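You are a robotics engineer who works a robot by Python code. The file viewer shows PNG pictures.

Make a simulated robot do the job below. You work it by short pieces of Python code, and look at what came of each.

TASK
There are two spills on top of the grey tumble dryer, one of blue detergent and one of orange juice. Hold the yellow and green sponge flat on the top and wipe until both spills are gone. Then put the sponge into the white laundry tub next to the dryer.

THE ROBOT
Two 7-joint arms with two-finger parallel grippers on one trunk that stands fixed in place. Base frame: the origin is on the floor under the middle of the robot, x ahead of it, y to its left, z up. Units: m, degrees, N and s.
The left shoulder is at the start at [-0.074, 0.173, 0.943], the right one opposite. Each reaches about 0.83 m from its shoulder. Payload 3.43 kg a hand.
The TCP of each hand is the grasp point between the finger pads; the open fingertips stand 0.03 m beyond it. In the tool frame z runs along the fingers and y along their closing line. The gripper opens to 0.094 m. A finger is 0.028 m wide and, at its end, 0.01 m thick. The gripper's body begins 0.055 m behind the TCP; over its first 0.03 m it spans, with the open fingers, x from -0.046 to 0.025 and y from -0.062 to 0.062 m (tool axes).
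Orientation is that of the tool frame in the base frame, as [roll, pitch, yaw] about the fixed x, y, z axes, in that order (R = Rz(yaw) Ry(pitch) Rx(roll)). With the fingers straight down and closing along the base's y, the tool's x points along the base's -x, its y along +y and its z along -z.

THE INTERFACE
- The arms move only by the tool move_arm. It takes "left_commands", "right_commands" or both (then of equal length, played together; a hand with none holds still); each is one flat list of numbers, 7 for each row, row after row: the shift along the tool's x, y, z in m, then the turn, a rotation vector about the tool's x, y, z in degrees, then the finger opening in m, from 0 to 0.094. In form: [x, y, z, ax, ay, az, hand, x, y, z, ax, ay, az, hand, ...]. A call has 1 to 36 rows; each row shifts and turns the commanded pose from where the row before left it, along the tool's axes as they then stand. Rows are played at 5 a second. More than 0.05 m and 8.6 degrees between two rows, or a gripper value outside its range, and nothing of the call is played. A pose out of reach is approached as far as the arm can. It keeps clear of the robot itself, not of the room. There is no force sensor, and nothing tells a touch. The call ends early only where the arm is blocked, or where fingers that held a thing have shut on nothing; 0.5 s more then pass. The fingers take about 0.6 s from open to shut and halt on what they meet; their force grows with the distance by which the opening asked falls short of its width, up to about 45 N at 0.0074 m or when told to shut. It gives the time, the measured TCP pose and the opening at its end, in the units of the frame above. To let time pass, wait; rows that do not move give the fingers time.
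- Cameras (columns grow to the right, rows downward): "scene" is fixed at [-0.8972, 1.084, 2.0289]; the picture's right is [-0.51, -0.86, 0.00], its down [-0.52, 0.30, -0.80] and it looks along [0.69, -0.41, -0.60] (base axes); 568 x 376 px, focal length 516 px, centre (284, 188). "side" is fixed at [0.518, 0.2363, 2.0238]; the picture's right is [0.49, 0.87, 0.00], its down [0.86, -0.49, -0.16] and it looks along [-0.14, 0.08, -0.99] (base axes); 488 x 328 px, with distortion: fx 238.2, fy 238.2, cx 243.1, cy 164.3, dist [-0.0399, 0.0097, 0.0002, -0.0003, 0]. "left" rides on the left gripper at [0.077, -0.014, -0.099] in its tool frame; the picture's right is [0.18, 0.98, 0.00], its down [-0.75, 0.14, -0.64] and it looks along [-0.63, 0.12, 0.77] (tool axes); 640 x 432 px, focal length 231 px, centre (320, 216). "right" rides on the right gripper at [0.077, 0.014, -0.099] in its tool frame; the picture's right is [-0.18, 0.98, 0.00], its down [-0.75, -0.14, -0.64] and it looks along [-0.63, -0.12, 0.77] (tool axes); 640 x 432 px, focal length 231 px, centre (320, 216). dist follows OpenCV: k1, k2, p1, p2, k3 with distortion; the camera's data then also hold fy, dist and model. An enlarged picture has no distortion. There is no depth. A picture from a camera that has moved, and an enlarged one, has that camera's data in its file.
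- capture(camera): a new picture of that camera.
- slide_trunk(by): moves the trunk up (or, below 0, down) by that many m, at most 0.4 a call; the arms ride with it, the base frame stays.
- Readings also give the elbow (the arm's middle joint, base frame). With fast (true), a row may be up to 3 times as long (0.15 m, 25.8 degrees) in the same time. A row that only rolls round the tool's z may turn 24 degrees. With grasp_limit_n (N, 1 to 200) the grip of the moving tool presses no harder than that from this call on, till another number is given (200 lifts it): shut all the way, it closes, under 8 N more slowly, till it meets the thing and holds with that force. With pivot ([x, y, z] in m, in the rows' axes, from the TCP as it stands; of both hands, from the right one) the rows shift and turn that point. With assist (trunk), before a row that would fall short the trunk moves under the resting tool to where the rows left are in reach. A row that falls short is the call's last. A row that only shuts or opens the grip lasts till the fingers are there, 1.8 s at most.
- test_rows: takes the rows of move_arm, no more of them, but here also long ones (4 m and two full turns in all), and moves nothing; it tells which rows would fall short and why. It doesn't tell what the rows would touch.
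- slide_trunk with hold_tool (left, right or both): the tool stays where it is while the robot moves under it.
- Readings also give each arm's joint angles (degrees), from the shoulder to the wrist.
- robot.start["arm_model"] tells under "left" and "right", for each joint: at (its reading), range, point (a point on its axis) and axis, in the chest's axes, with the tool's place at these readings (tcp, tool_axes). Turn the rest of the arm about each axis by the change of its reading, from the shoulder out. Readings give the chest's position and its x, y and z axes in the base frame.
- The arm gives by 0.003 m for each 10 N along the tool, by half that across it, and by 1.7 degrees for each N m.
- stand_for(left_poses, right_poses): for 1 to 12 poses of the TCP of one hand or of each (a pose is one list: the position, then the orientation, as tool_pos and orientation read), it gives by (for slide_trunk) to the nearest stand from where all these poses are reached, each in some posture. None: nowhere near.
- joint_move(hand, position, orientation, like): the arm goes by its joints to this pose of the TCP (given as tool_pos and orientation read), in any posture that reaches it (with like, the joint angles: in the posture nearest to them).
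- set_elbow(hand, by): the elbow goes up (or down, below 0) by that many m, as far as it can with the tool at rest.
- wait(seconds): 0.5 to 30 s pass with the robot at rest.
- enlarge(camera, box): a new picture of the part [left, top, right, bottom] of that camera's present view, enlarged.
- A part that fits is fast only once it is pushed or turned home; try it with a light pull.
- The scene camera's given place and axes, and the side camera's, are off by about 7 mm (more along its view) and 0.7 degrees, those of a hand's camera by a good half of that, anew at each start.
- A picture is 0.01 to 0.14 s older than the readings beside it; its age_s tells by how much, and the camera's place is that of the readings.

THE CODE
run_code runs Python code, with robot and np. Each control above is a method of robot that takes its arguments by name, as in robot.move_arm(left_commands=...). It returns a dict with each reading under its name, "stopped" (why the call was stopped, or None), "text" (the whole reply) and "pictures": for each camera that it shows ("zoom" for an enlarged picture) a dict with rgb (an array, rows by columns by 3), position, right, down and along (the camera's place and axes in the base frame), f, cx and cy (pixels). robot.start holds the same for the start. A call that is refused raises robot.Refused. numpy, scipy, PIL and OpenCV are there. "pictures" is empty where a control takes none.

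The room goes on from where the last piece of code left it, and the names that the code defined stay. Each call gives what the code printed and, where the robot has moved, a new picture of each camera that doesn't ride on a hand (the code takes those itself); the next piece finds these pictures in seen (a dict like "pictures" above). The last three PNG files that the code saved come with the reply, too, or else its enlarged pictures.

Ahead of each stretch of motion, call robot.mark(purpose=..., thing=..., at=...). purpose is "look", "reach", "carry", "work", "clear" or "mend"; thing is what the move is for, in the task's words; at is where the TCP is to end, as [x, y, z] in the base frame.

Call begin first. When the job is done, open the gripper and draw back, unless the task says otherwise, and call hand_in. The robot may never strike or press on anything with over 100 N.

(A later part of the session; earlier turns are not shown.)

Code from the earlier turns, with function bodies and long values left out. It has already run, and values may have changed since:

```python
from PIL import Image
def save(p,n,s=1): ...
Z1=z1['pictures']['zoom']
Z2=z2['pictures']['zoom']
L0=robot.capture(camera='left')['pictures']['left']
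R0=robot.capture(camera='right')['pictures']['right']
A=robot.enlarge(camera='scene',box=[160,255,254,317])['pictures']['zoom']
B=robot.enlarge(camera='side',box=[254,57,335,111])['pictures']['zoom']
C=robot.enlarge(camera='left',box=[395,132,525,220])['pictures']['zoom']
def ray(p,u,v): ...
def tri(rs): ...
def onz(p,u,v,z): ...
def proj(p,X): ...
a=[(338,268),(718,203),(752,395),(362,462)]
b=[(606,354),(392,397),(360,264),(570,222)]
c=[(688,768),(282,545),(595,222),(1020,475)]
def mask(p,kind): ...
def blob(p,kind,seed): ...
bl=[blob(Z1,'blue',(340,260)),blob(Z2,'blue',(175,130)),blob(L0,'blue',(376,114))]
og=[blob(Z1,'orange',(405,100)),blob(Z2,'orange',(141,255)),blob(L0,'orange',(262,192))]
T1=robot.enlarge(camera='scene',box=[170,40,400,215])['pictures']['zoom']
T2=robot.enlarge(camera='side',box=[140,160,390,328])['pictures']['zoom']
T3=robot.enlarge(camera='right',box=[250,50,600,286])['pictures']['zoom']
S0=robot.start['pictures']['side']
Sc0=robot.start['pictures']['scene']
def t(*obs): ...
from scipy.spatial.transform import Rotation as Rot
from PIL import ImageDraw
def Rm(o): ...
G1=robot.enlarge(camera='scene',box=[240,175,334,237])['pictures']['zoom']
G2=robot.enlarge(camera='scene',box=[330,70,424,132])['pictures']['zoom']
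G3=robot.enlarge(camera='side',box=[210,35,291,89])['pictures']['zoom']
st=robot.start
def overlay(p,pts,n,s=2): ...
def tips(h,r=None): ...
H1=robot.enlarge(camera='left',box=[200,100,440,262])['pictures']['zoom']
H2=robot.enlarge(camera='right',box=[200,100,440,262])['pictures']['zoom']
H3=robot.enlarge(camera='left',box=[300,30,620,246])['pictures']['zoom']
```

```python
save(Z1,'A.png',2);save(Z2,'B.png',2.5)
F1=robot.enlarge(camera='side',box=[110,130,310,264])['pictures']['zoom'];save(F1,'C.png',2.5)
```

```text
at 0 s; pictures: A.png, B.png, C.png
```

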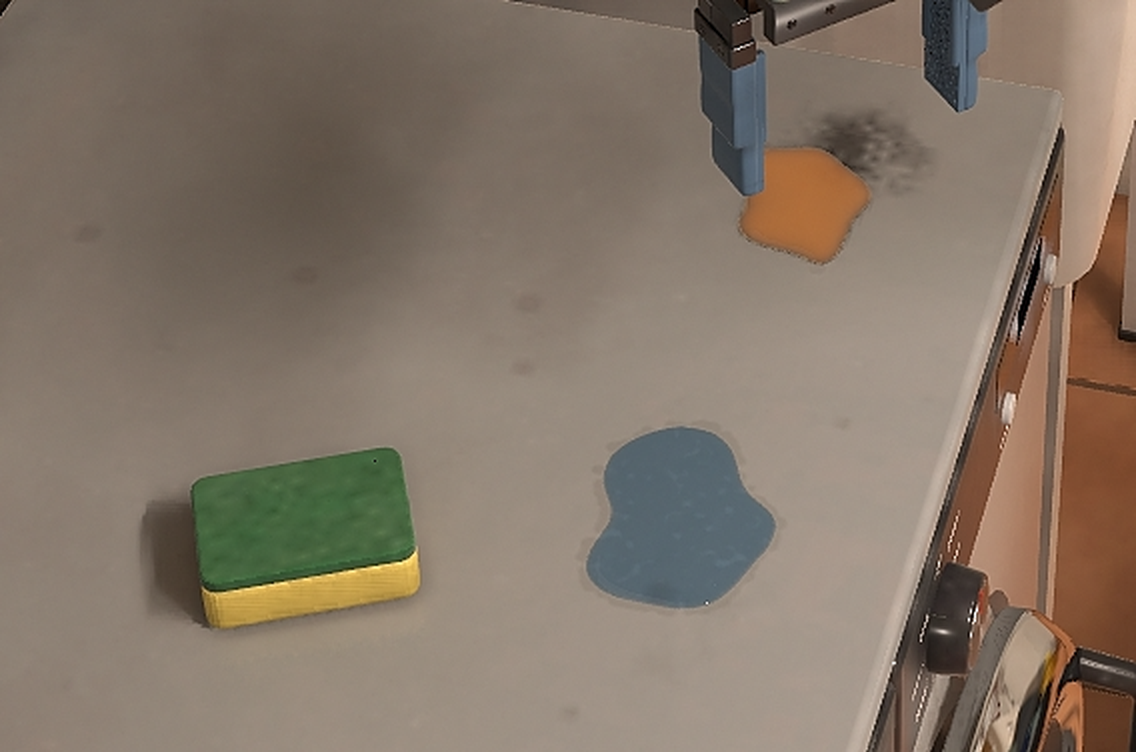

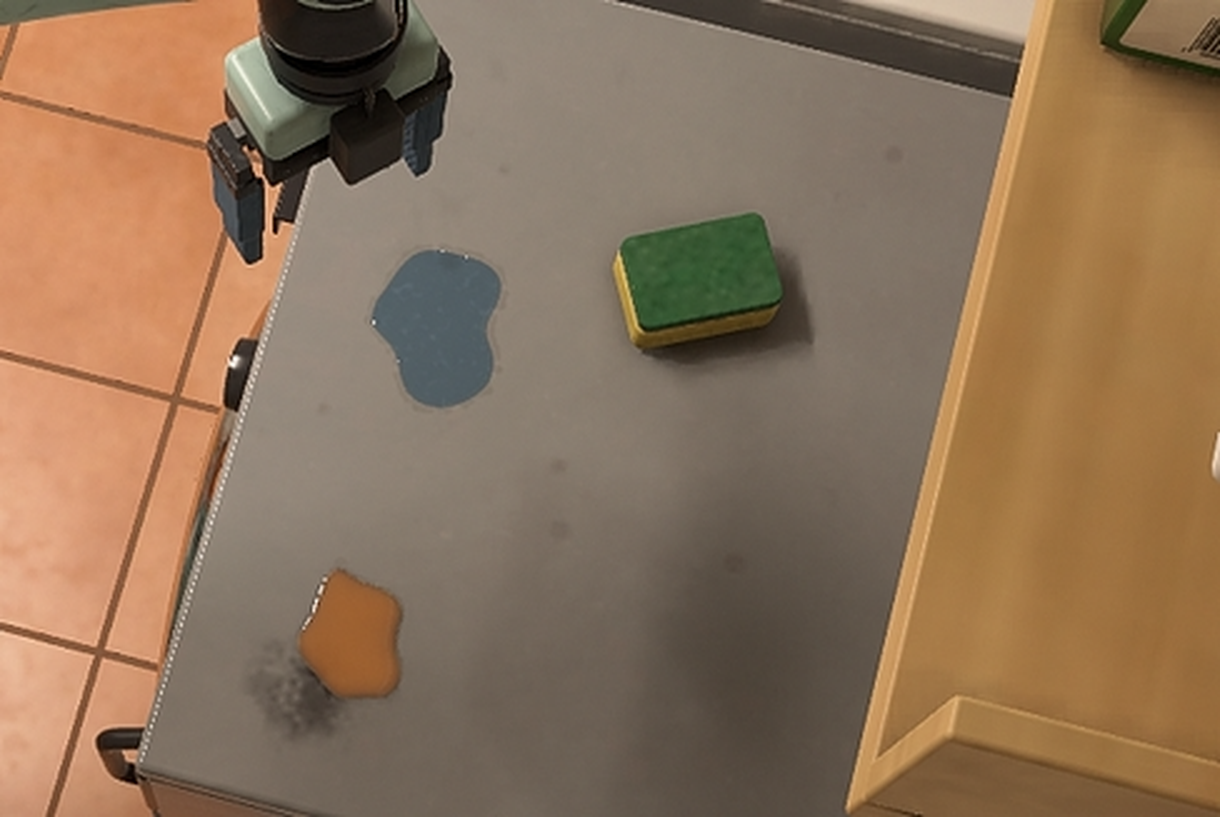

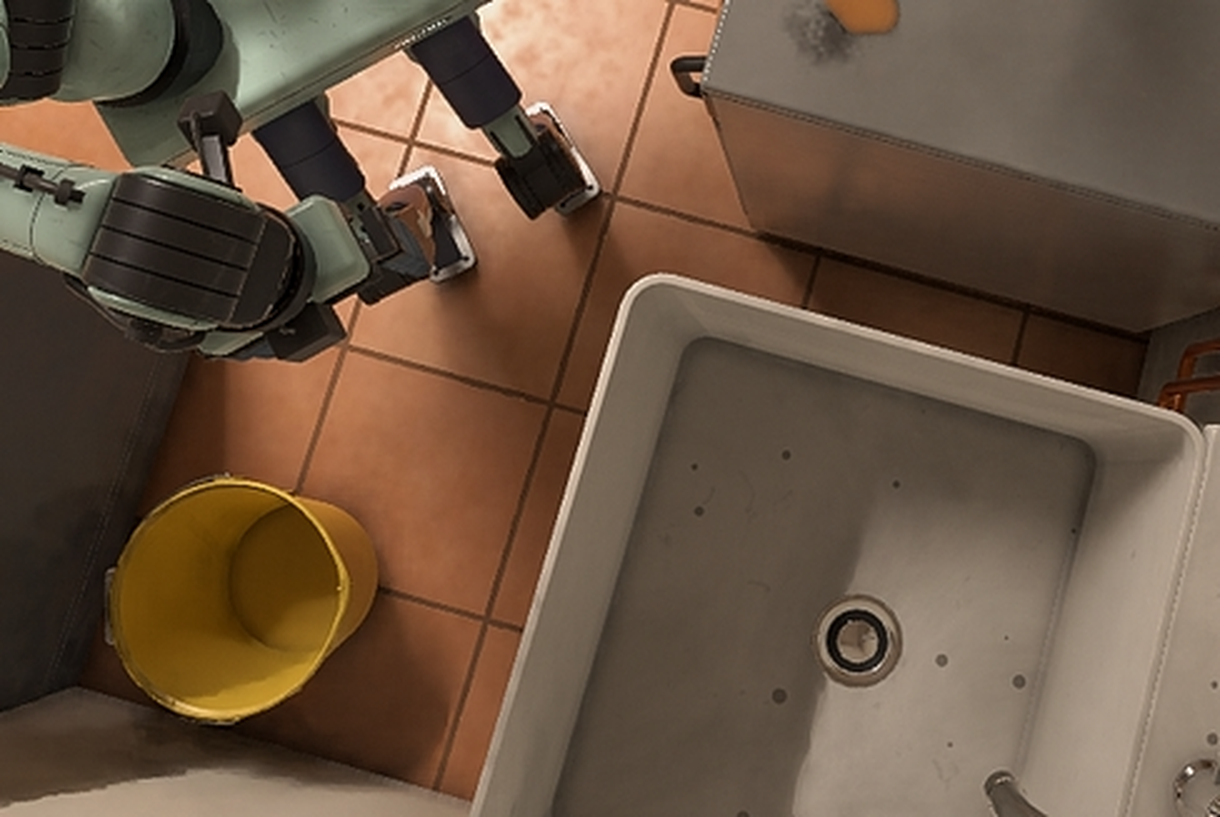

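```python
from scipy.optimize import least_squares
for p in (A,Z1,T1,G1,G2,Sc0): p['cam']='scene'
for p in (B,Z2,T2,G3,F1,S0): p['cam']='side'
for p in (C,L0,H1,H3): p['cam']='left'
for p in (T3,R0,H2): p['cam']='right'
cams=['scene','side','left','right']
CAL={c:np.zeros(6) for c in cams}
def cor(p,cal=None):
    d=(cal or CAL)[p['cam']]
    M=np.stack([p['right'],p['down'],p['along']],1)
    M2=M@Rot.from_rotvec(d[3:]).as_matrix()
    q=dict(p);q['position']=p['position']+M@d[:3];q['right'],q['down'],q['along']=M2.T
    return q
PT={ # name:(plane, obs)
'm1':('d',[(Z1,523,368,2),(Z2,559,466,2.5),(H1,861,486,2)]),
'm2':('d',[(Z1,527,302,2),(Z2,560,529,2.5),(H1,768,569,2)]),
'm3':('d',[(Z1,304,274,2),(Z2,734,562,2.5),(H1,936,747,2)]),
'm4':('d',[(Z1,843,423,2),(Z2,323,408,2.5),(H1,565,77,2)]),
'm5':('d',[(Z1,570,712,2),(Z2,504,168,2.5),(H3,659,163,2)]),
'm6':('d',[(Z2,894,154,2.5),(H3,997,602,2)]),
'f1':('f',[(F1,553,404,2.5),(T3,376,158,2)]),
'f2':('f',[(F1,487,620,2.5),(T3,249,341,2)]),
'f3':('f',[(F1,346,346,2.5),(T3,180,3,2)]),
'drain':('t',[(T2,429,289,2),(T3,479,507,2)]),
't1':('t',[(T2,379,324,2),(T3,385,528,2)]),
't2':('t',[(T2,356,401,2),(T3,312,601,2),(T1,642,584,2)]),
't3':('t',[(T2,326,419,2),(T3,263,608,2),(T1,682,570,2)]),
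't4':('t',[(T2,384,172,2),(T3,507,314,2)]),
't5':('t',[(T2,453,190,2),(T3,600,384,2)]),
'r1':('r',[(T1,757,629,2),(T2,291,64,2),(T3,622,194,2)]),
'r2':('r',[(T1,250,556,2),(T2,641,154,2),(T3,1103,625,2)]),
'r3':('r',[(T1,848,334,2),(T2,172,492,2)]),
'r4':('r',[(T1,424,283,2),(T2,541,599,2)]),
'plug':(None,[(T2,692,208,2),(T3,1098,741,2),(T1,199,494,2)]),
'tap':(None,[(T2,517,380,2),(T1,453,238,2)]),
'shelf':(None,[(Z2,847,810,2.5),(T1,304,135,2)]),
}
for i in range(4): PT['s%d'%i]=('s',[(A,*a[i],2),(B,*b[i],2),(C,*c[i],2)])
def tp(h,x,sg,r=None):
    r=r or st
    return np.array(r[h+'_tool_pos'])+Rm(r[h+'_orientation'])@np.array([x,sg*r[h+'_width']/2,0.03])
AN=[(tp('left',-.014,-1),G1,709,505,2),(tp('left',.014,-1),G1,770,569,2),
(tp('right',-.014,-1),G2,652,526,2),(tp('right',.014,-1),G2,713,565,2),
(tp('left',-.014,1),G3,589,436,2),(tp('left',-.014,-1),G3,364,554,2),
(tp('left',.014,-1),H1,213,224,2),(tp('left',.014,1),H1,1046,366,2),(tp('left',-.014,1),H1,966,551,2),(tp('left',-.014,-1),H1,222,440,2),
(tp('right',.014,-1),H2,207,429,2),(tp('right',-.014,-1),H2,288,598,2),(tp('right',.014,1),H2,995,292,2)]
def BA():
    names=list(PT)
    X0=[tri([ray(p,u/s,v/s) for p,u,v,s in PT[n][1]])[0] for n in names]
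    x0=np.r_[np.zeros(24),[.86,.55,.88,.89],np.ravel(X0)]
    def res(x):
        cal={c:x[6*i:6*i+6] for i,c in enumerate(cams)};zz=dict(zip('dtrs',x[24:28]));zz['f']=0
        r=[]
        for c in cams:
            k=1 if c in('scene','side') else .55
            r+=list(cal[c][:3]/(np.array([.005,.005,.009])*k))+list(cal[c][3:]/(np.radians(.5)*k))
        for i,n in enumerate(names):
            X=x[28+3*i:31+3*i];pl,ob=PT[n]
            if pl: r.append((X[2]-zz[pl])/.0007)
            for p,u,v,s in ob: r+=list((proj(cor(p,cal),X)*s-[u,v])/(5 if pl in('r','s',None) else 2))
        for X,p,u,v,s in AN: r+=list((proj(cor(p,cal),X)*s-[u,v])/3)
        return np.array(r)
    o=least_squares(res,x0,loss='soft_l1',x_scale=0.01)
    cov=np.linalg.inv(o.jac.T@o.jac)
    for i,c in enumerate(cams): CAL[c]=o.x[6*i:6*i+6];print(c,CAL[c][:3],np.degrees(CAL[c][3:]))
    print('z',o.x[24:28],np.sqrt(np.diag(cov))[24:28],'rms',np.sqrt((o.fun**2).mean()),abs(o.fun).max())
    return {n:o.x[28+3*i:31+3*i] for i,n in enumerate(names)},o.x[24:28]
W,zz=BA()
for n in W: print(n,W[n])
```

```text
scene [ 0.0065 -0.0245 -0.034 ] [-1.4597 -0.4472  0.0099]
side [-0.0186 -0.0247 -0.0323] [-2.0101  0.8294 -0.4835]
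left [0.0023 0.0027 0.0037] [0.0017 0.0973 0.0571]
right [ 0.0092 -0.0043 -0.0051] [ 0.3877 -1.586  -0.2908]
z [0.8392 0.4572 0.8246 0.8723] [0.0028 0.0218 0.01   0.0024] rms 9.99686148259644 83.87390768782649
m1 [0.1824 0.6305 0.8391]
m2 [0.2217 0.6087 0.8393]
m3 [0.2965 0.6974 0.8393]
m4 [0.0712 0.5136 0.839 ]
m5 [-0.0187  0.7054  0.8395]
m6 [0.1018 0.9433 0.8392]
f1 [0.461  0.1145 0.0001]
f2 [ 0.678  -0.1025  0.0001]
f3 [ 0.2762 -0.1025  0.    ]
drain [0.7646 0.1597 0.4571]
t1 [0.7736 0.0551 0.4571]
t2 [ 0.8652 -0.0433  0.4572]
t3 [ 0.8663 -0.1022  0.4572]
t4 [0.5507 0.192  0.4571]
t5 [0.6391 0.2814 0.4572]
r1 [0.349  0.1705 0.8248]
r2 [0.6876 0.5037 0.8246]
r3 [ 0.76   -0.2362  0.8246]
r4 [1.1049 0.1099 0.8246]
plug [0.7758 0.5185 0.846 ]
tap [0.7967 0.2225 1.0435]
shelf [0.4826 0.4929 1.3462]
s0 [0.1669 0.8069 0.8723]
s1 [0.1371 0.7147 0.8724]
s2 [0.0762 0.7338 0.8723]
s3 [0.1038 0.8252 0.8721]
at 0 s; pictures: none, as the robot has not moved
```

```python
for n,(pl,ob) in PT.items():
    print(n,[np.round(proj(cor(p),W[n])*s-[u,v]) for p,u,v,s in ob])
for X,p,u,v,s in AN: print(p['cam'],np.round(proj(cor(p),X)*s-[u,v]))
for n in ('f1','f2','f3'):
    print([onz(p,u/s,v/s,0) for p,u,v,s in PT[n][1]])
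for p in (B,Z2,T2,G3,F1,T3,H2,T1): print(p['f'],p['cx'],p['cy'],p.get('dist'),p['position'])
```

```text
m1 [array([-1., -1.]), array([-2., -0.]), array([ 0., -0.])]
m2 [array([-0., -1.]), array([-1.,  2.]), array([ 1., -1.])]
m3 [array([-1., -1.]), array([-3.,  2.]), array([ 1., -1.])]
m4 [array([-0., -1.]), array([-1., -1.]), array([-0.,  0.])]
m5 [array([0., 3.]), array([-0., -4.]), array([-1.,  1.])]
m6 [array([ 0., -2.]), array([-1.,  0.])]
f1 [array([157.,   4.]), array([ -2., -28.])]
f2 [array([161.,   2.]), array([ -3., -20.])]
f3 [array([168.,  23.]), array([-1., -3.])]
drain [array([-1., -1.]), array([0., 1.])]
t1 [array([-1., -0.]), array([1., 1.])]
t2 [array([-3.,  1.]), array([0., 1.]), array([-1., 16.])]
t3 [array([-3.,  1.]), array([2., 2.]), array([ 0., 14.])]
t4 [array([ 0., -3.]), array([-0.,  1.])]
t5 [array([ 0., -1.]), array([-0.,  1.])]
r1 [array([-9., 21.]), array([ 7., -6.]), array([-9.,  0.])]
r2 [array([ 2., 12.]), array([-8.,  3.]), array([ 3., 10.])]
r3 [array([-0., -5.]), array([ 0., -2.])]
r4 [array([-3., -9.]), array([-3., -2.])]
plug [array([-11.,   2.]), array([1., 5.]), array([-1., 13.])]
tap [array([1., 0.]), array([1., 0.])]
shelf [array([3., 0.]), array([9., 1.])]
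s0 [array([-0., -1.]), array([0., 3.]), array([ 1., -1.])]
s1 [array([1., 2.]), array([ 3., -0.]), array([-1.,  0.])]
s2 [array([-1., -2.]), array([ 2., -1.]), array([-1., -2.])]
s3 [array([2., 1.]), array([-1., -0.]), array([1., 3.])]
scene [ 1. -1.]
scene [1. 2.]
scene [ 0. -3.]
scene [-0.  0.]
side [-0.  2.]
side [ 6. -2.]
left [ 0. -4.]
left [ 2. -0.]
left [-2.  5.]
left [-1.  2.]
right [-0. -3.]
right [4. 3.]
right [-1. -1.]
[array([ 0.2958, -0.0573,  0.    ]), array([0.5124, 0.1357, 0.    ])]
[array([ 0.5101, -0.273 ,  0.    ]), array([ 0.7297, -0.0792,  0.    ])]
[array([ 0.0801, -0.2731,  0.    ]), array([ 0.2995, -0.0817,  0.    ])]
1407.3 -63.6 642.9 None [0.518  0.2363 2.0238]
765.5 114.8 373.3 None [0.518  0.2363 2.0238]
451.4 200.4 8.2 None [0.518  0.2363 2.0238]
1409.4 199.2 774.8 None [0.518  0.2363 2.0238]
572.8 325.4 83.5 None [0.518  0.2363 2.0238]
423.0 128.0 303.8 None [0.2222 0.0274 1.2558]
616.9 320.0 309.3 None [0.2222 0.0274 1.2558]
1109.8 281.9 318.0 None [-0.8972  1.084   2.0289]
at 0 s; pictures: none, as the robot has not moved
```

```python
PT['f1']=('f',[(F1,553,404,2.5),(T3,180,3,2)])
PT['f2']=('f',[(F1,487,620,2.5),(T3,69,220,2)])
del PT['f3']
W,zz=BA()
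for n,(pl,ob) in PT.items():
    print(n,W[n],[np.round(proj(cor(p),W[n])*s-[u,v]).tolist() for p,u,v,s in ob])
for X,p,u,v,s in AN: print(p['cam'],np.round(proj(cor(p),X)*s-[u,v]))
```

```text
scene [-0.0016  0.0033 -0.005 ] [-0.4839 -0.0772  0.0986]
side [ 0.0001  0.0013 -0.0015] [-0.2027 -0.2376  0.03  ]
left [0.0027 0.0027 0.0032] [-0.0278 -0.0832  0.2252]
right [ 0.0039 -0.0058 -0.0061] [-0.2771  0.2272  0.1642]
z [0.8499 0.5497 0.8574 0.8806] [0.0013 0.0042 0.0037 0.0014] rms 0.4444373599416624 2.09833500234873
m1 [0.1767 0.6263 0.8497] [[-0.0, -0.0], [-0.0, -1.0], [-0.0, 0.0]]
m2 [0.2149 0.6048 0.85  ] [[0.0, 1.0], [1.0, 1.0], [-0.0, -0.0]]
m3 [0.2885 0.6905 0.8499] [[0.0, 1.0], [0.0, -0.0], [-0.0, 0.0]]
m4 [0.0678 0.5133 0.8499] [[-0.0, 0.0], [0.0, 0.0], [-0.0, -0.0]]
m5 [-0.0187  0.7004  0.8498] [[1.0, 0.0], [-0.0, 1.0], [1.0, 0.0]]
m6 [0.0996 0.9307 0.8498] [[-0.0, -1.0], [-0.0, 0.0]]
f1 [ 0.2993 -0.0705 -0.    ] [[-1.0, 1.0], [1.0, -0.0]]
f2 [ 0.513  -0.2849 -0.    ] [[0.0, -1.0], [-0.0, 1.0]]
drain [0.7154 0.1684 0.5497] [[-0.0, -0.0], [0.0, 0.0]]
t1 [0.7232 0.074  0.5497] [[0.0, -0.0], [-0.0, -0.0]]
t2 [ 0.805  -0.0131  0.5497] [[0.0, -0.0], [-1.0, 0.0], [-1.0, 0.0]]
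t3 [ 0.805  -0.0669  0.5497] [[-0.0, -0.0], [-0.0, 0.0], [-1.0, -0.0]]
t4 [0.5222 0.195  0.5497] [[-0.0, 0.0], [0.0, -0.0]]
t5 [0.6022 0.2773 0.5497] [[-0.0, 1.0], [0.0, -0.0]]
r1 [0.3427 0.1717 0.8575] [[-7.0, 2.0], [4.0, -1.0], [-4.0, -1.0]]
r2 [0.6644 0.4991 0.8573] [[3.0, 2.0], [-1.0, 1.0], [2.0, 3.0]]
r3 [ 0.7239 -0.2094  0.8574] [[-3.0, -2.0], [-4.0, -1.0]]
r4 [1.0489 0.1219 0.8574] [[1.0, -1.0], [1.0, -1.0]]
plug [0.7492 0.5131 0.8816] [[-1.0, 2.0], [1.0, 1.0], [0.0, 2.0]]
tap [0.77   0.2266 1.0617] [[2.0, 0.0], [2.0, 0.0]]
shelf [0.4861 0.488  1.3385] [[2.0, -0.0], [6.0, 1.0]]
s0 [0.1628 0.7987 0.8806] [[-1.0, -2.0], [1.0, 1.0], [0.0, -2.0]]
s1 [0.1335 0.709  0.8807] [[-0.0, 2.0], [3.0, -1.0], [-2.0, -0.0]]
s2 [0.074  0.728  0.8805] [[-2.0, -4.0], [2.0, 1.0], [-0.0, -3.0]]
s3 [0.1013 0.817  0.8803] [[1.0, -1.0], [-2.0, -0.0], [2.0, 1.0]]
scene [-2. -1.]
scene [-0.  2.]
scene [ 1. -2.]
scene [1. 0.]
side [-3. -0.]
side [-0. -0.]
left [ 1. -2.]
left [ 0. -2.]
left [-3.  3.]
left [1. 3.]
right [-1. -3.]
right [2. 3.]
right [-0. -0.]
at 0 s; pictures: none, as the robot has not moved
```

```python
U=np.array([1,-1,0])/2**.5;V=np.array([1,1,0])/2**.5
def uv(P): P=np.array(P);return np.stack([P@U,P@V],-1)
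def xy(u,v,z): return u*U+v*V+np.array([0,0,z])
SP={}
for nm,s in (('blue',bl),('orange',og)):
    for p,q in zip((Z1,Z2,L0),s):
        P=np.array([onz(cor(p),u,v,0.85) for u,v in q[1]]);Q=uv(P);print(nm,Q.min(0),Q.max(0))
        if p is Z2: SP[nm]=P
print('dryer edge',[uv(onz(cor(Z2),u/2.5,v/2.5,.85)) for u,v in[(142,768),(305,200),(330,815)]])
cs=np.array([W['s%d'%i] for i in range(4)]);sc=cs.mean(0)
dl=(cs[0]-cs[1]+cs[3]-cs[2]);ds=(cs[0]-cs[3]+cs[1]-cs[2])
print(sc,np.degrees(np.arctan2(dl[1],dl[0])),np.degrees(np.arctan2(ds[1],ds[0])))
def Rdown(az): return Rm([180,0,az])   # az: azimuth of tool x
def rows(P0,R0,poses,w):
    out=[];P,R=np.array(P0),R0
    ws=np.broadcast_to(w,len(poses))
    for (p,r),wi in zip(poses,ws):
        out+=list(R.T@(p-P))+list(Rot.from_matrix(R.T@r).as_rotvec(degrees=True))+[wi];P,R=np.array(p),r
    return [float(x) for x in out]
def ease(t): return t*t*(3-2*t)
def bez(pts,t):
    pts=np.array(pts,float)
    while len(pts)>1: pts=pts[:-1]*(1-t)+pts[1:]*t
    return pts[0]
def slerp(Ra,Rb,t): return Ra@Rot.from_rotvec(Rot.from_matrix(Ra.T@Rb).as_rotvec()*t).as_matrix()
P0=np.array(st['left_tool_pos']);Rs=Rm(st['left_orientation'])
Pg=np.array([sc[0],sc[1],0.890]);Rg=Rdown(252.6)
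N=16
path=[]
for i in range(1,N+1):
    s=ease(i/N)
    path.append((bez([P0,P0+[0.04,0.125,-0.02],Pg+[0,0,0.16],Pg+[0,0,0.08],Pg],s),slerp(Rs,Rg,ease(min(1,i/13)))))
rw=rows(P0,Rs,path,0.094)
M=np.array(rw).reshape(-1,7);print(np.linalg.norm(M[:,:3],axis=1),np.linalg.norm(M[:,3:6],axis=1))
print(np.array([p for p,_ in path]))
print(robot.test_rows(left_commands=rw)['text'])
for x in (0.45,0.47,0.49,0.51,0.53,0.56,0.6):
    for z in (0.59,1.0,1.2):
        r=robot.stand_for(left_poses=[[x,0.17,z,180,0,-45]]);print(x,z,r['text'][:150])
```

```text
blue [-0.4396  0.4259] [-0.3377  0.5077]
blue [-0.4372  0.4286] [-0.3399  0.506 ]
blue [-0.4401  0.427 ] [-0.3376  0.5078]
orange [-0.212   0.4368] [-0.1324  0.4952]
orange [-0.2115  0.4373] [-0.1314  0.5048]
orange [-0.2106  0.4387] [-0.1327  0.5044]
dryer edge [array([-0.0534,  0.3637]), array([-0.4524,  0.3607]), array([-0.0557,  0.4859])]
[0.1179 0.7632 0.8805] 72.42876773167725 -17.132623295212575
[0.006  0.0167 0.0254 0.0316 0.035  0.0356 0.0338 0.0307 0.0277 0.0256
 0.0243 0.0226 0.0198 0.0156 0.0101 0.0036] [1.2227 3.4036 5.1881 6.576  7.5673 8.1621 8.3604 8.1621 7.5673 6.576
 5.1881 3.4036 1.2227 0.     0.     0.    ]
[[0.0439 0.532  1.0861]
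 [0.0489 0.5477 1.0836]
 [0.0566 0.5716 1.0796]
 [0.066  0.6012 1.074 ]
 [0.0765 0.6338 1.0665]
 [0.0869 0.6663 1.0564]
 [0.0963 0.6959 1.0432]
 [0.1042 0.7204 1.0266]
 [0.1101 0.7388 1.0067]
 [0.114  0.7511 0.9846]
 [0.1163 0.7582 0.9614]
 [0.1174 0.7616 0.9391]
 [0.1178 0.7628 0.9193]
 [0.1179 0.7631 0.9037]
 [0.1179 0.7632 0.8936]
 [0.1179 0.7632 0.89  ]]
left hand would fall short: row 7, 8, 9 (row 7: the arm is stretched; short by 0.007 m and 2.0 degrees; the last pose is in reach with the trunk moved by 0.05 m; with assist the robot looks for a place from which the rows are in reach)
0.45 0.59 by: -0.2
0.45 1.0 by: 0.1
0.45 1.2 by: None
0.47 0.59 by: -0.2
0.47 1.0 by: 0.1
0.47 1.2 by: None
0.49 0.59 by: -0.2
0.49 1.0 by: 0.1
0.49 1.2 by: None
0.51 0.59 by: -0.2
0.51 1.0 by: 0.1
0.51 1.2 by: None
0.53 0.59 by: None
0.53 1.0 by: 0.1
0.53 1.2 by: None
0.56 0.59 by: None
0.56 1.0 by: None
0.56 1.2 by: None
0.6 0.59 by: None
0.6 1.0 by: None
0.6 1.2 by: None
at 0 s; pictures: scene, side
```

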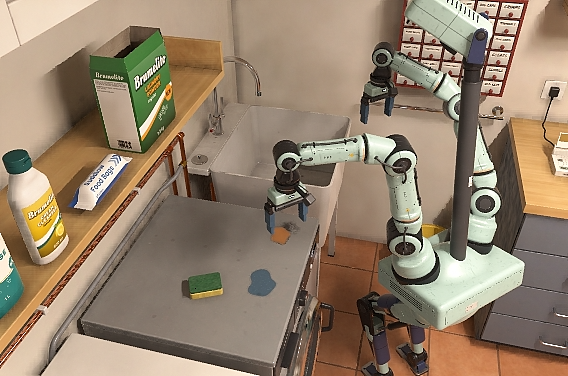

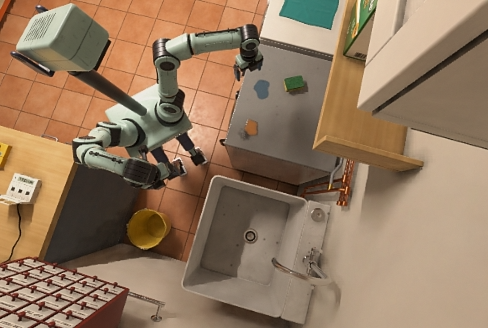

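```python
def sf(P,o):
    return robot.stand_for(left_poses=[[float(x) for x in list(P)+list(o)]]).get('by')
for az,z in ((0,0.9),(72,0.9),(90,0.9),(0,0.85),(0,0.74),(0,0.59)):
    d=np.array([np.cos(np.radians(az)),np.sin(np.radians(az)),0]);out=[]
    for r in (0.59,0.60,0.61,0.62,0.625,0.63,0.64,0.65):
        out.append((r,sf(np.array([-0.074,0.173,z])+d*r,[180,0,az-180])))
    print(az,z,out)
```

```text
0 0.9 [(0.59, 0.1), (0.6, 0.1), (0.61, 0.1), (0.62, 0.1), (0.625, 0.1), (0.63, 0.1), (0.64, None), (0.65, None)]
72 0.9 [(0.59, 0.1), (0.6, 0.1), (0.61, None), (0.62, None), (0.625, None), (0.63, None), (0.64, None), (0.65, None)]
90 0.9 [(0.59, None), (0.6, None), (0.61, None), (0.62, None), (0.625, None), (0.63, None), (0.64, None), (0.65, None)]
0 0.85 [(0.59, 0.1), (0.6, 0.1), (0.61, 0.1), (0.62, 0.1), (0.625, 0.1), (0.63, 0.1), (0.64, None), (0.65, None)]
0 0.74 [(0.59, 0.1), (0.6, 0.1), (0.61, 0.1), (0.62, 0.1), (0.625, 0.1), (0.63, None), (0.64, None), (0.65, None)]
0 0.59 [(0.59, -0.2), (0.6, -0.2), (0.61, None), (0.62, None), (0.625, None), (0.63, None), (0.64, None), (0.65, None)]
at 0 s; pictures: scene, side
```

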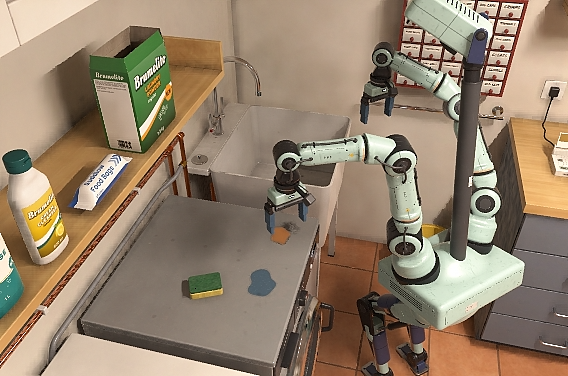

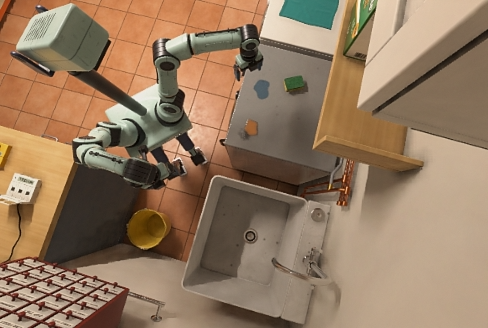

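```python
robot.mark(purpose='reach',thing='yellow and green sponge',at=Pg.tolist())
r=robot.slide_trunk(by=0.11,hold_tool='left');print(r['text'])
def shoulder(r): return np.array(r['chest position'])+np.array(r['chest axes']).T@np.array([0.03,0.1734,0])
print(shoulder(r))
P0=np.array(r['left_tool_pos']);Rs=Rm(r['left_orientation'])
path=[]
for i in range(1,N+1):
    s=ease(i/N)
    path.append((bez([P0,P0+[0.04,0.125,-0.05],Pg+[0,0,0.12],Pg+[0,0,0.07],Pg],s),slerp(Rs,Rg,ease(min(1,i/13)))))
rw=rows(P0,Rs,path,0.094)
M=np.array(rw).reshape(-1,7);print(np.linalg.norm(M[:,:3],axis=1),np.linalg.norm(M[:,3:6],axis=1))
print(np.array([p for p,_ in path]))
print(robot.test_rows(left_commands=rw))
```

```text
time: 2.6
left_tool_pos: [0.0416, 0.5267, 1.0865]
left_orientation: [180.0, -0.1, 180.0]
left_width: 0.0944
left_joint angles: [51.7, -15.4, -20.7, 106.5, -7.7, 67.6, -71.7]
left_elbow: [-0.0428, 0.2504, 1.3739]
right_tool_pos: [0.2965, 0.0139, 1.267]
right_orientation: [180.0, 0.0, 180.0]
right_width: 0.0942
right_joint angles: [-43.7, 19.4, 7.1, 67.2, -19.0, 105.8, 46.7]
right_elbow: [0.0982, -0.1786, 1.3593]
trunk travel left (down, up): [-0.332, 0.004]
chest position: [-0.0539, -0.0001, 1.0603]
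chest axes: [[0.9972, 0.0, -0.0751], [0.0, 1.0, 0.0], [0.0751, 0.0, 0.9972]]
[-0.024   0.1733  1.058 ]
[0.0063 0.0176 0.0266 0.033  0.0364 0.0367 0.0343 0.0302 0.0257 0.022
 0.0196 0.018  0.016  0.013  0.0087 0.0031] [1.2227 3.4036 5.1881 6.576  7.5673 8.1621 8.3604 8.1621 7.5673 6.576
 5.1881 3.4036 1.2227 0.     0.     0.    ]
[[0.0434 0.5323 1.0843]
 [0.0484 0.548  1.0782]
 [0.0561 0.5719 1.0691]
 [0.0656 0.6015 1.058 ]
 [0.0761 0.634  1.0455]
 [0.0866 0.6665 1.0319]
 [0.0961 0.696  1.0172]
 [0.1041 0.7205 1.0014]
 [0.11   0.7389 0.9845]
 [0.114  0.7511 0.9666]
 [0.1163 0.7582 0.9485]
 [0.1174 0.7616 0.9308]
 [0.1178 0.7628 0.9148]
 [0.1179 0.7631 0.9018]
 [0.1179 0.7632 0.8931]
 [0.1179 0.7632 0.89  ]]
{'stopped': None, 'text': 'every row is in reach', 'every row is in reach': '', 'pictures': {}}
at 3 s; pictures: scene, side
```

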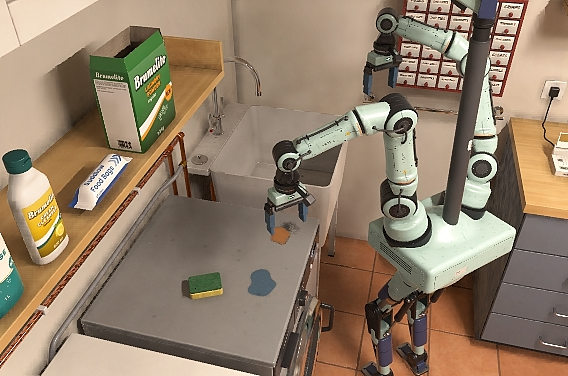

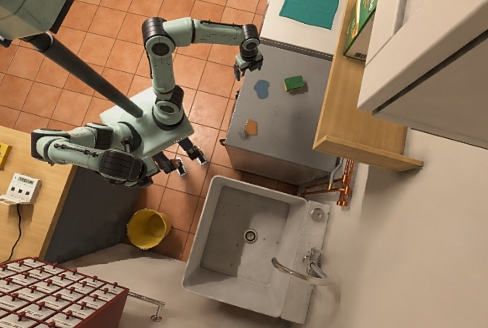

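```python
robot.mark(purpose='reach',thing='yellow and green sponge',at=Pg.tolist())
r=robot.move_arm(left_commands=rw);print(r['text'])
L1=robot.capture(camera='left')['pictures']['left'];L1['cam']='left'
overlay(cor(L1),list(cs)+tips('left',r),'A.png',2)
E=robot.enlarge(camera='scene',box=[160,245,254,307])['pictures']['zoom'];E['cam']='scene'
overlay(cor(E),list(cs)+tips('left',r),'B.png',2)
```

```text
time: 6.1
left_tool_pos: [0.1198, 0.7634, 0.8916]
left_orientation: [-179.8, -0.2, -107.3]
left_width: 0.0944
left_joint angles: [65.9, 49.2, -28.4, 38.6, 23.4, 75.3, -11.5]
left_elbow: [0.0759, 0.4712, 1.1398]
right_tool_pos: [0.2968, 0.014, 1.2674]
right_orientation: [180.0, 0.0, 180.0]
right_width: 0.0942
right_joint angles: [-43.7, 19.5, 7.1, 67.1, -19.1, 105.8, 46.6]
right_elbow: [0.0975, -0.1779, 1.3587]
left joints allow a turn about the tool's z of: [170.0, -190.0]
trunk travel left (down, up): [-0.332, 0.004]
chest position: [-0.0538, -0.0, 1.0604]
chest axes: [[0.9972, 0.0, -0.075], [0.0, 1.0, -0.0001], [0.075, 0.0001, 0.9972]]
at 6 s; pictures: scene, side, A.png, B.png
```

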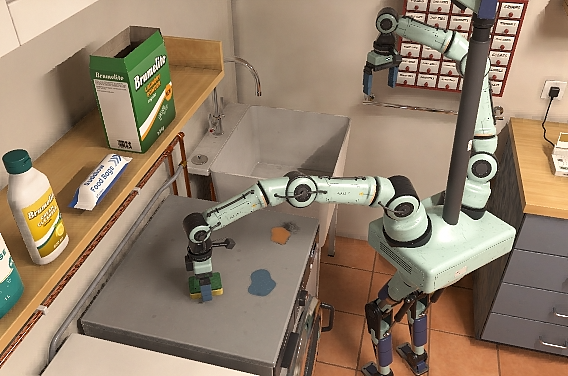

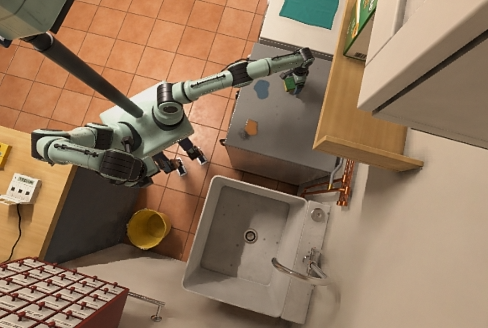

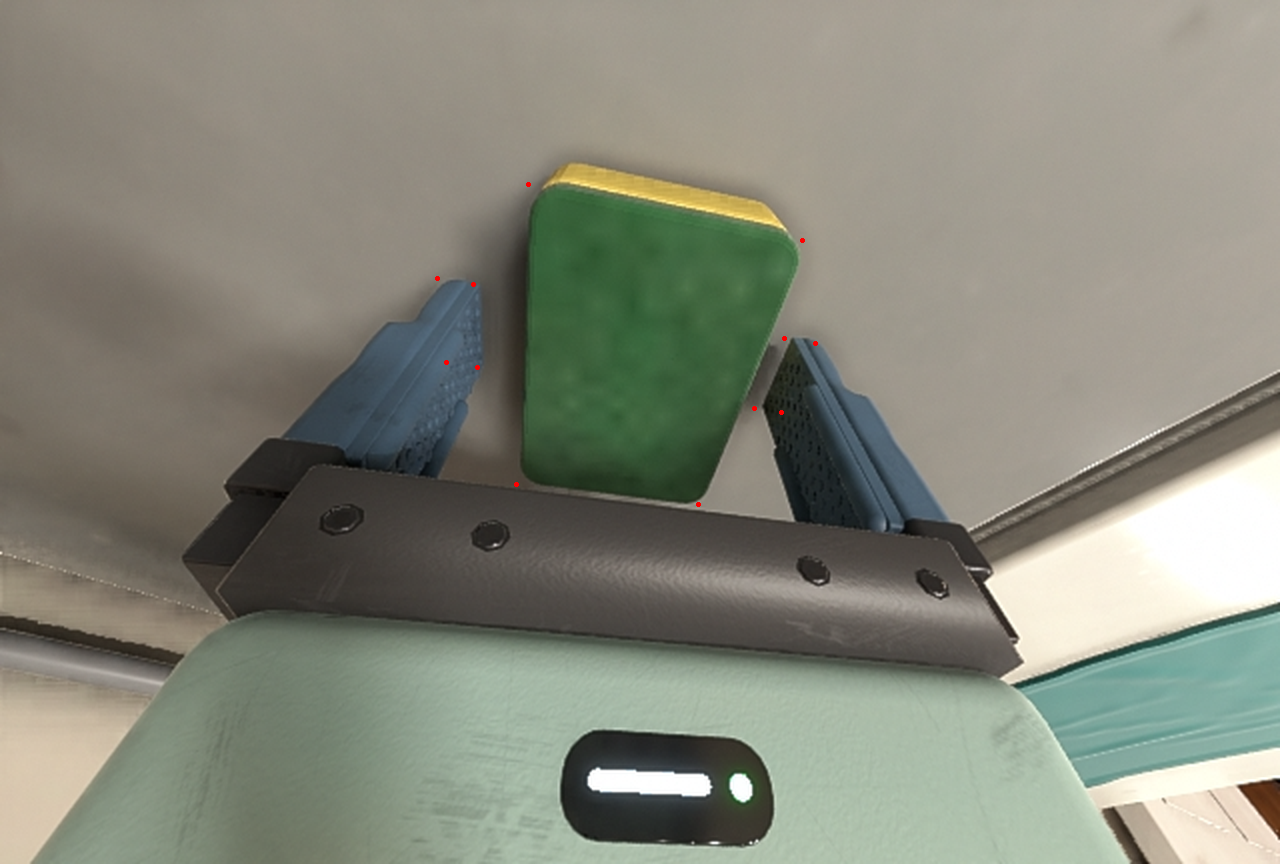

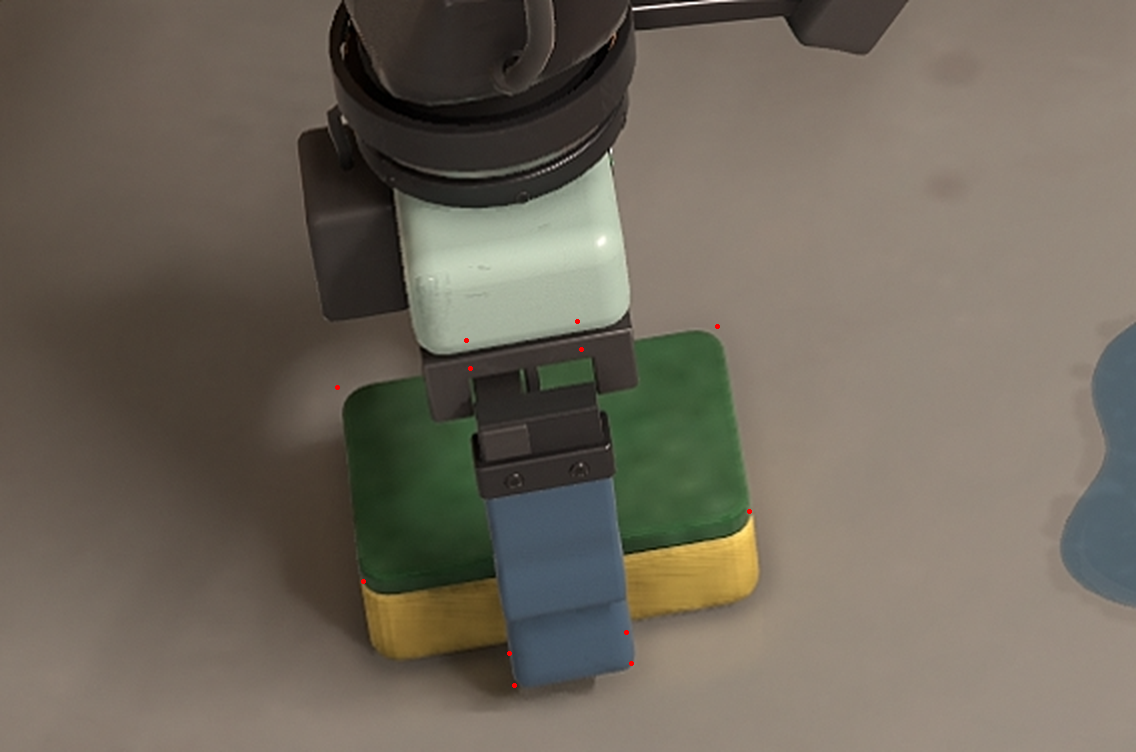

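```python
print(L1['position'], np.array(r['left_tool_pos'])+Rm(r['left_orientation'])@np.array([0.077,-0.014,-0.099]))
r=robot.move_arm(left_commands=[0,0,0,0,0,0,0.0],grasp_limit_n=25);print(r['text'])
def look(r,box=None):
    L=robot.capture(camera='left')['pictures']['left'];L['cam']='left';save(L,'A.png',2)
    if box is None:
        u,v=proj(cor(Sc0),np.array(r['left_tool_pos'])-[0,0,.02]);box=[int(u-47),int(v-31),int(u+47),int(v+31)]
    E=robot.enlarge(camera='scene',box=box)['pictures']['zoom'];E['cam']='scene';save(E,'B.png',2)
    return L,E
L2,E2=look(r,[160,245,254,307]);rg=r
```

```text
[0.1092 0.6851 0.9917] [0.11   0.6862 0.9909]
time: 9.9
left_tool_pos: [0.1192, 0.762, 0.8924]
left_orientation: [-179.7, 0.0, -107.1]
left_width: 0.0293
left_joint angles: [65.7, 48.8, -28.4, 39.4, 23.4, 74.8, -11.6]
left_elbow: [0.0714, 0.4676, 1.1457]
right_tool_pos: [0.2968, 0.0136, 1.2674]
right_orientation: [180.0, 0.0, 180.0]
right_width: 0.0942
right_joint angles: [-43.7, 19.5, 7.1, 67.1, -19.1, 105.8, 46.6]
right_elbow: [0.0975, -0.1779, 1.3587]
left joints allow a turn about the tool's z of: [170.0, -190.0]
trunk travel left (down, up): [-0.332, 0.004]
chest position: [-0.0538, -0.0004, 1.0604]
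chest axes: [[0.9972, 0.0, -0.075], [0.0, 1.0, 0.0003], [0.075, -0.0002, 0.9972]]
at 10 s; pictures: scene, side, A.png, B.png
```

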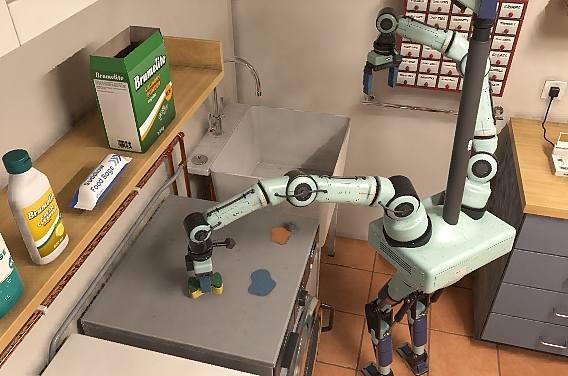

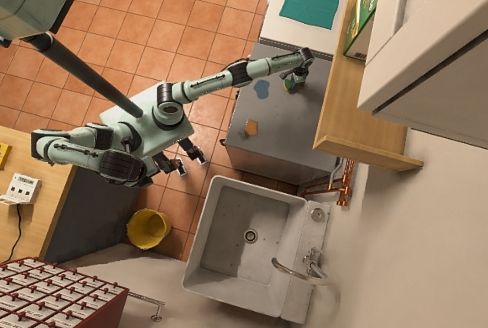

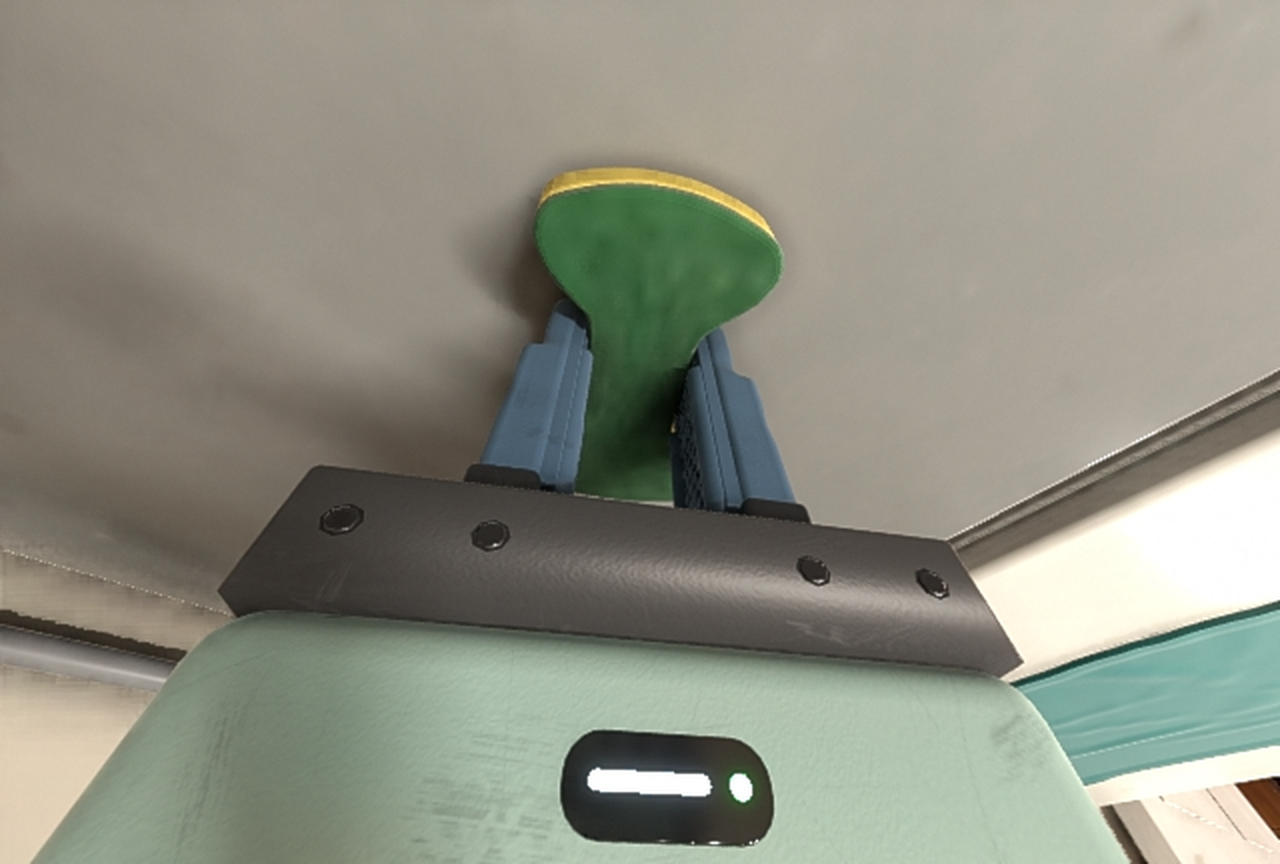

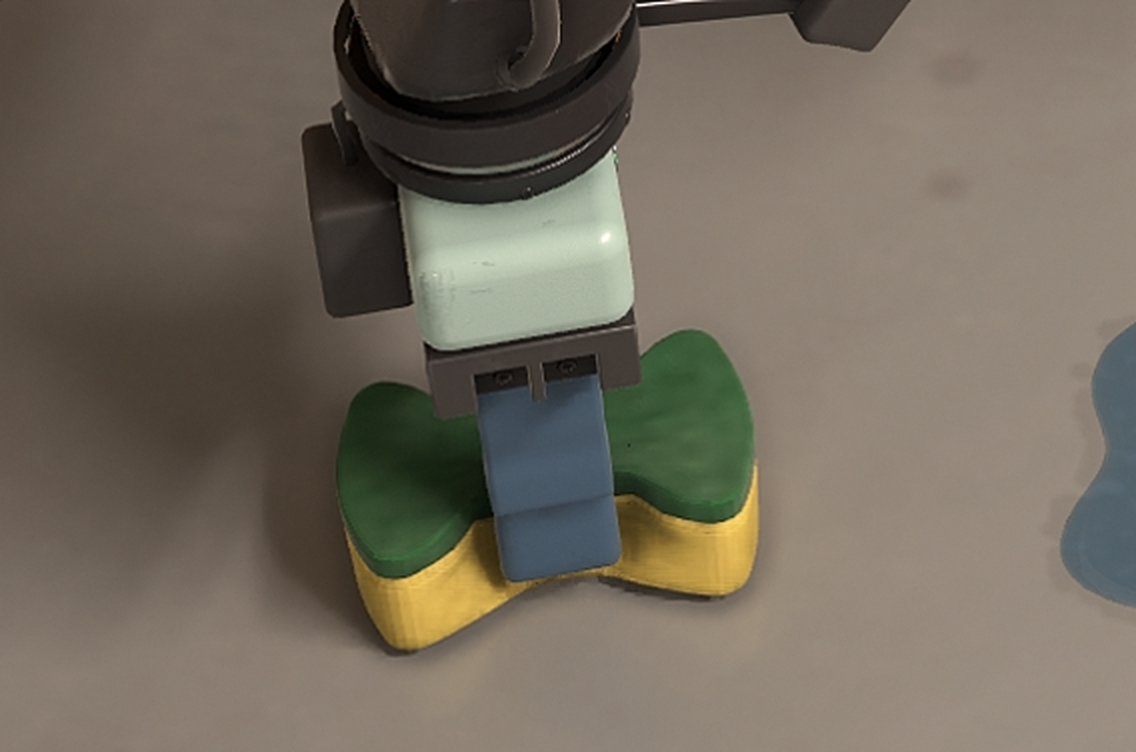

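```python
Pc,Rc=Pg.copy(),Rg.copy()
def go(path,w=0.0,test=False,**kw):
    global Pc,Rc
    rw=rows(Pc,Rc,path,w)
    if test: return robot.test_rows(left_commands=rw)['text']
    r=robot.move_arm(left_commands=rw,**kw)
    Pc,Rc=np.array(path[-1][0]),path[-1][1]
    print('stopped',r['stopped'],'t',r['time'],'cmd',Pc,'meas',r['left_tool_pos'],r['left_orientation'],'w',r['left_width'],r['left_joint angles'],r['left_elbow'])
    return r
Rw=Rdown(225);zw=0.888
Pa=xy(-0.478,0.4675,zw)
n=10
path=[(bez([Pc,Pc+[0,0,0.04],Pa+[0,0,0.045],Pa],ease(i/n)),slerp(Rc,Rw,ease(min(1,i/9)))) for i in range(1,n+1)]
print(go(path,test=True))
robot.mark(purpose='carry',thing='yellow and green sponge',at=Pa.tolist())
r=go(path,grasp_limit_n=16)
L3,E3=look(r)
```

```text
every row is in reach
stopped None t 12.7 cmd [-0.0074  0.6686  0.888 ] meas [-0.0063, 0.6685, 0.8893] [-179.9, 0.1, -134.9] w 0.0503 [70.7, 25.4, -24.2, 87.6, 19.5, 50.1, -56.8] [0.0343, 0.4217, 1.2566]
at 13 s; pictures: scene, side, A.png, B.png
```

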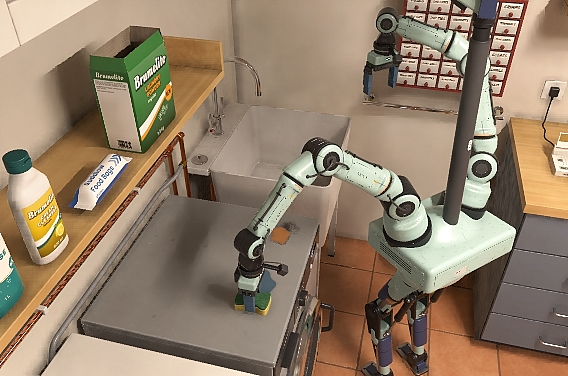

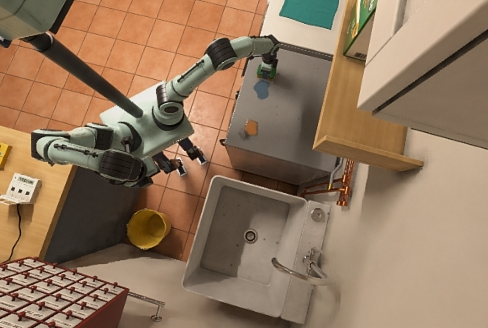

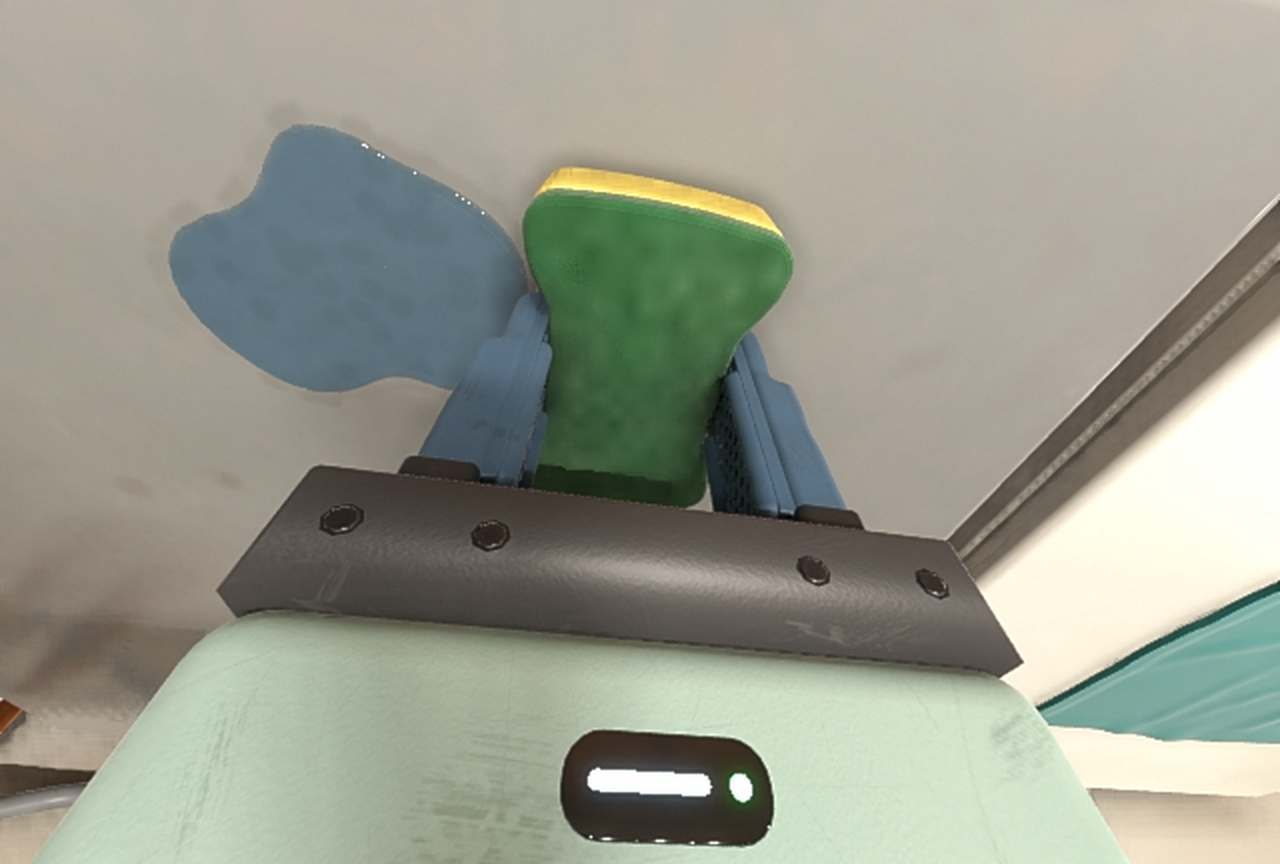

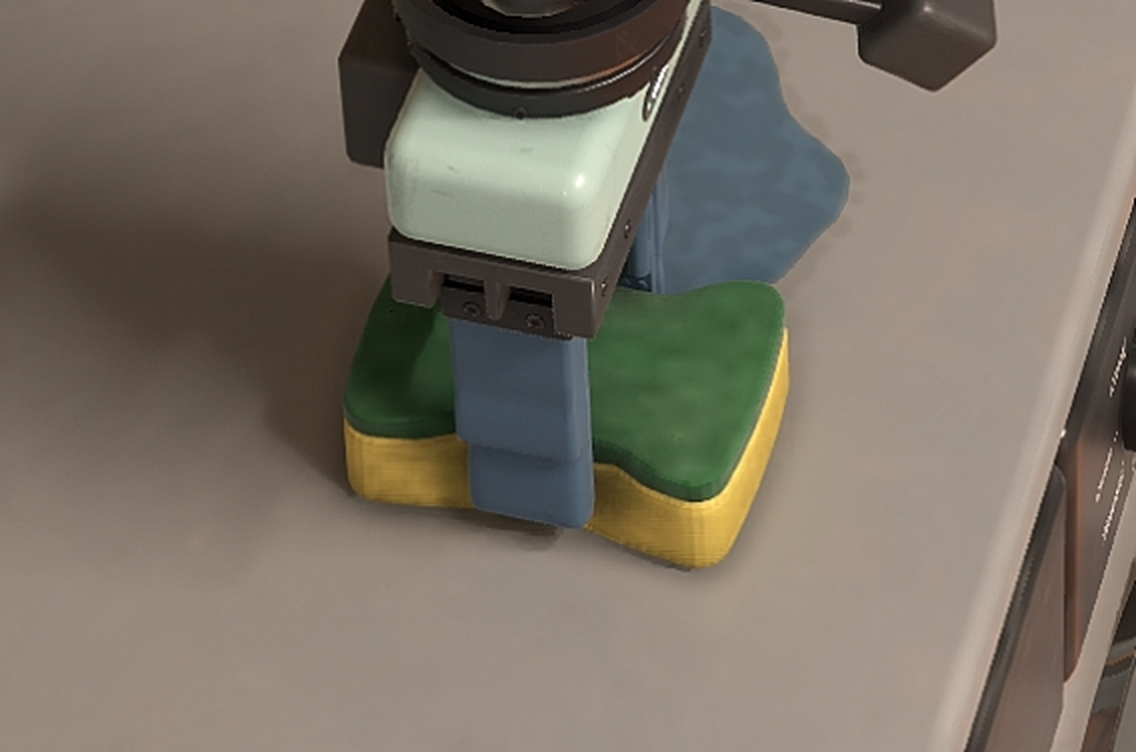

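```python
def line(Pa,Pb,n,R): return [(Pa+(Pb-Pa)*(0.5*ease(i/n)+0.5*i/n),R) for i in range(1,n+1)]
zw=0.887
Pb=xy(-0.295,0.4675,zw)
path=line(np.r_[Pc[:2],zw],Pb,10,Rw)
robot.mark(purpose='work',thing='blue detergent spill',at=Pb.tolist())
r=go(path)
def look2():
    L=robot.capture(camera='left')['pictures']['left'];L['cam']='left';save(L,'A.png',2)
    E=robot.enlarge(camera='scene',box=[195,210,345,309])['pictures']['zoom'];E['cam']='scene';save(E,'B.png',2)
    F=robot.enlarge(camera='side',box=[205,65,325,145])['pictures']['zoom'];F['cam']='side';save(F,'C.png',2)
    return L,E,F
L4,E4,F4=look2()
```

```text
stopped None t 18.0 cmd [0.122  0.5392 0.887 ] meas [0.1247, 0.5374, 0.89] [-180.0, 0.3, -135.1] w 0.0327 [43.0, 11.1, -26.0, 115.0, 2.6, 34.6, -25.5] [0.0523, 0.3496, 1.3182]
at 19 s; pictures: scene, side, A.png, B.png, C.png
```

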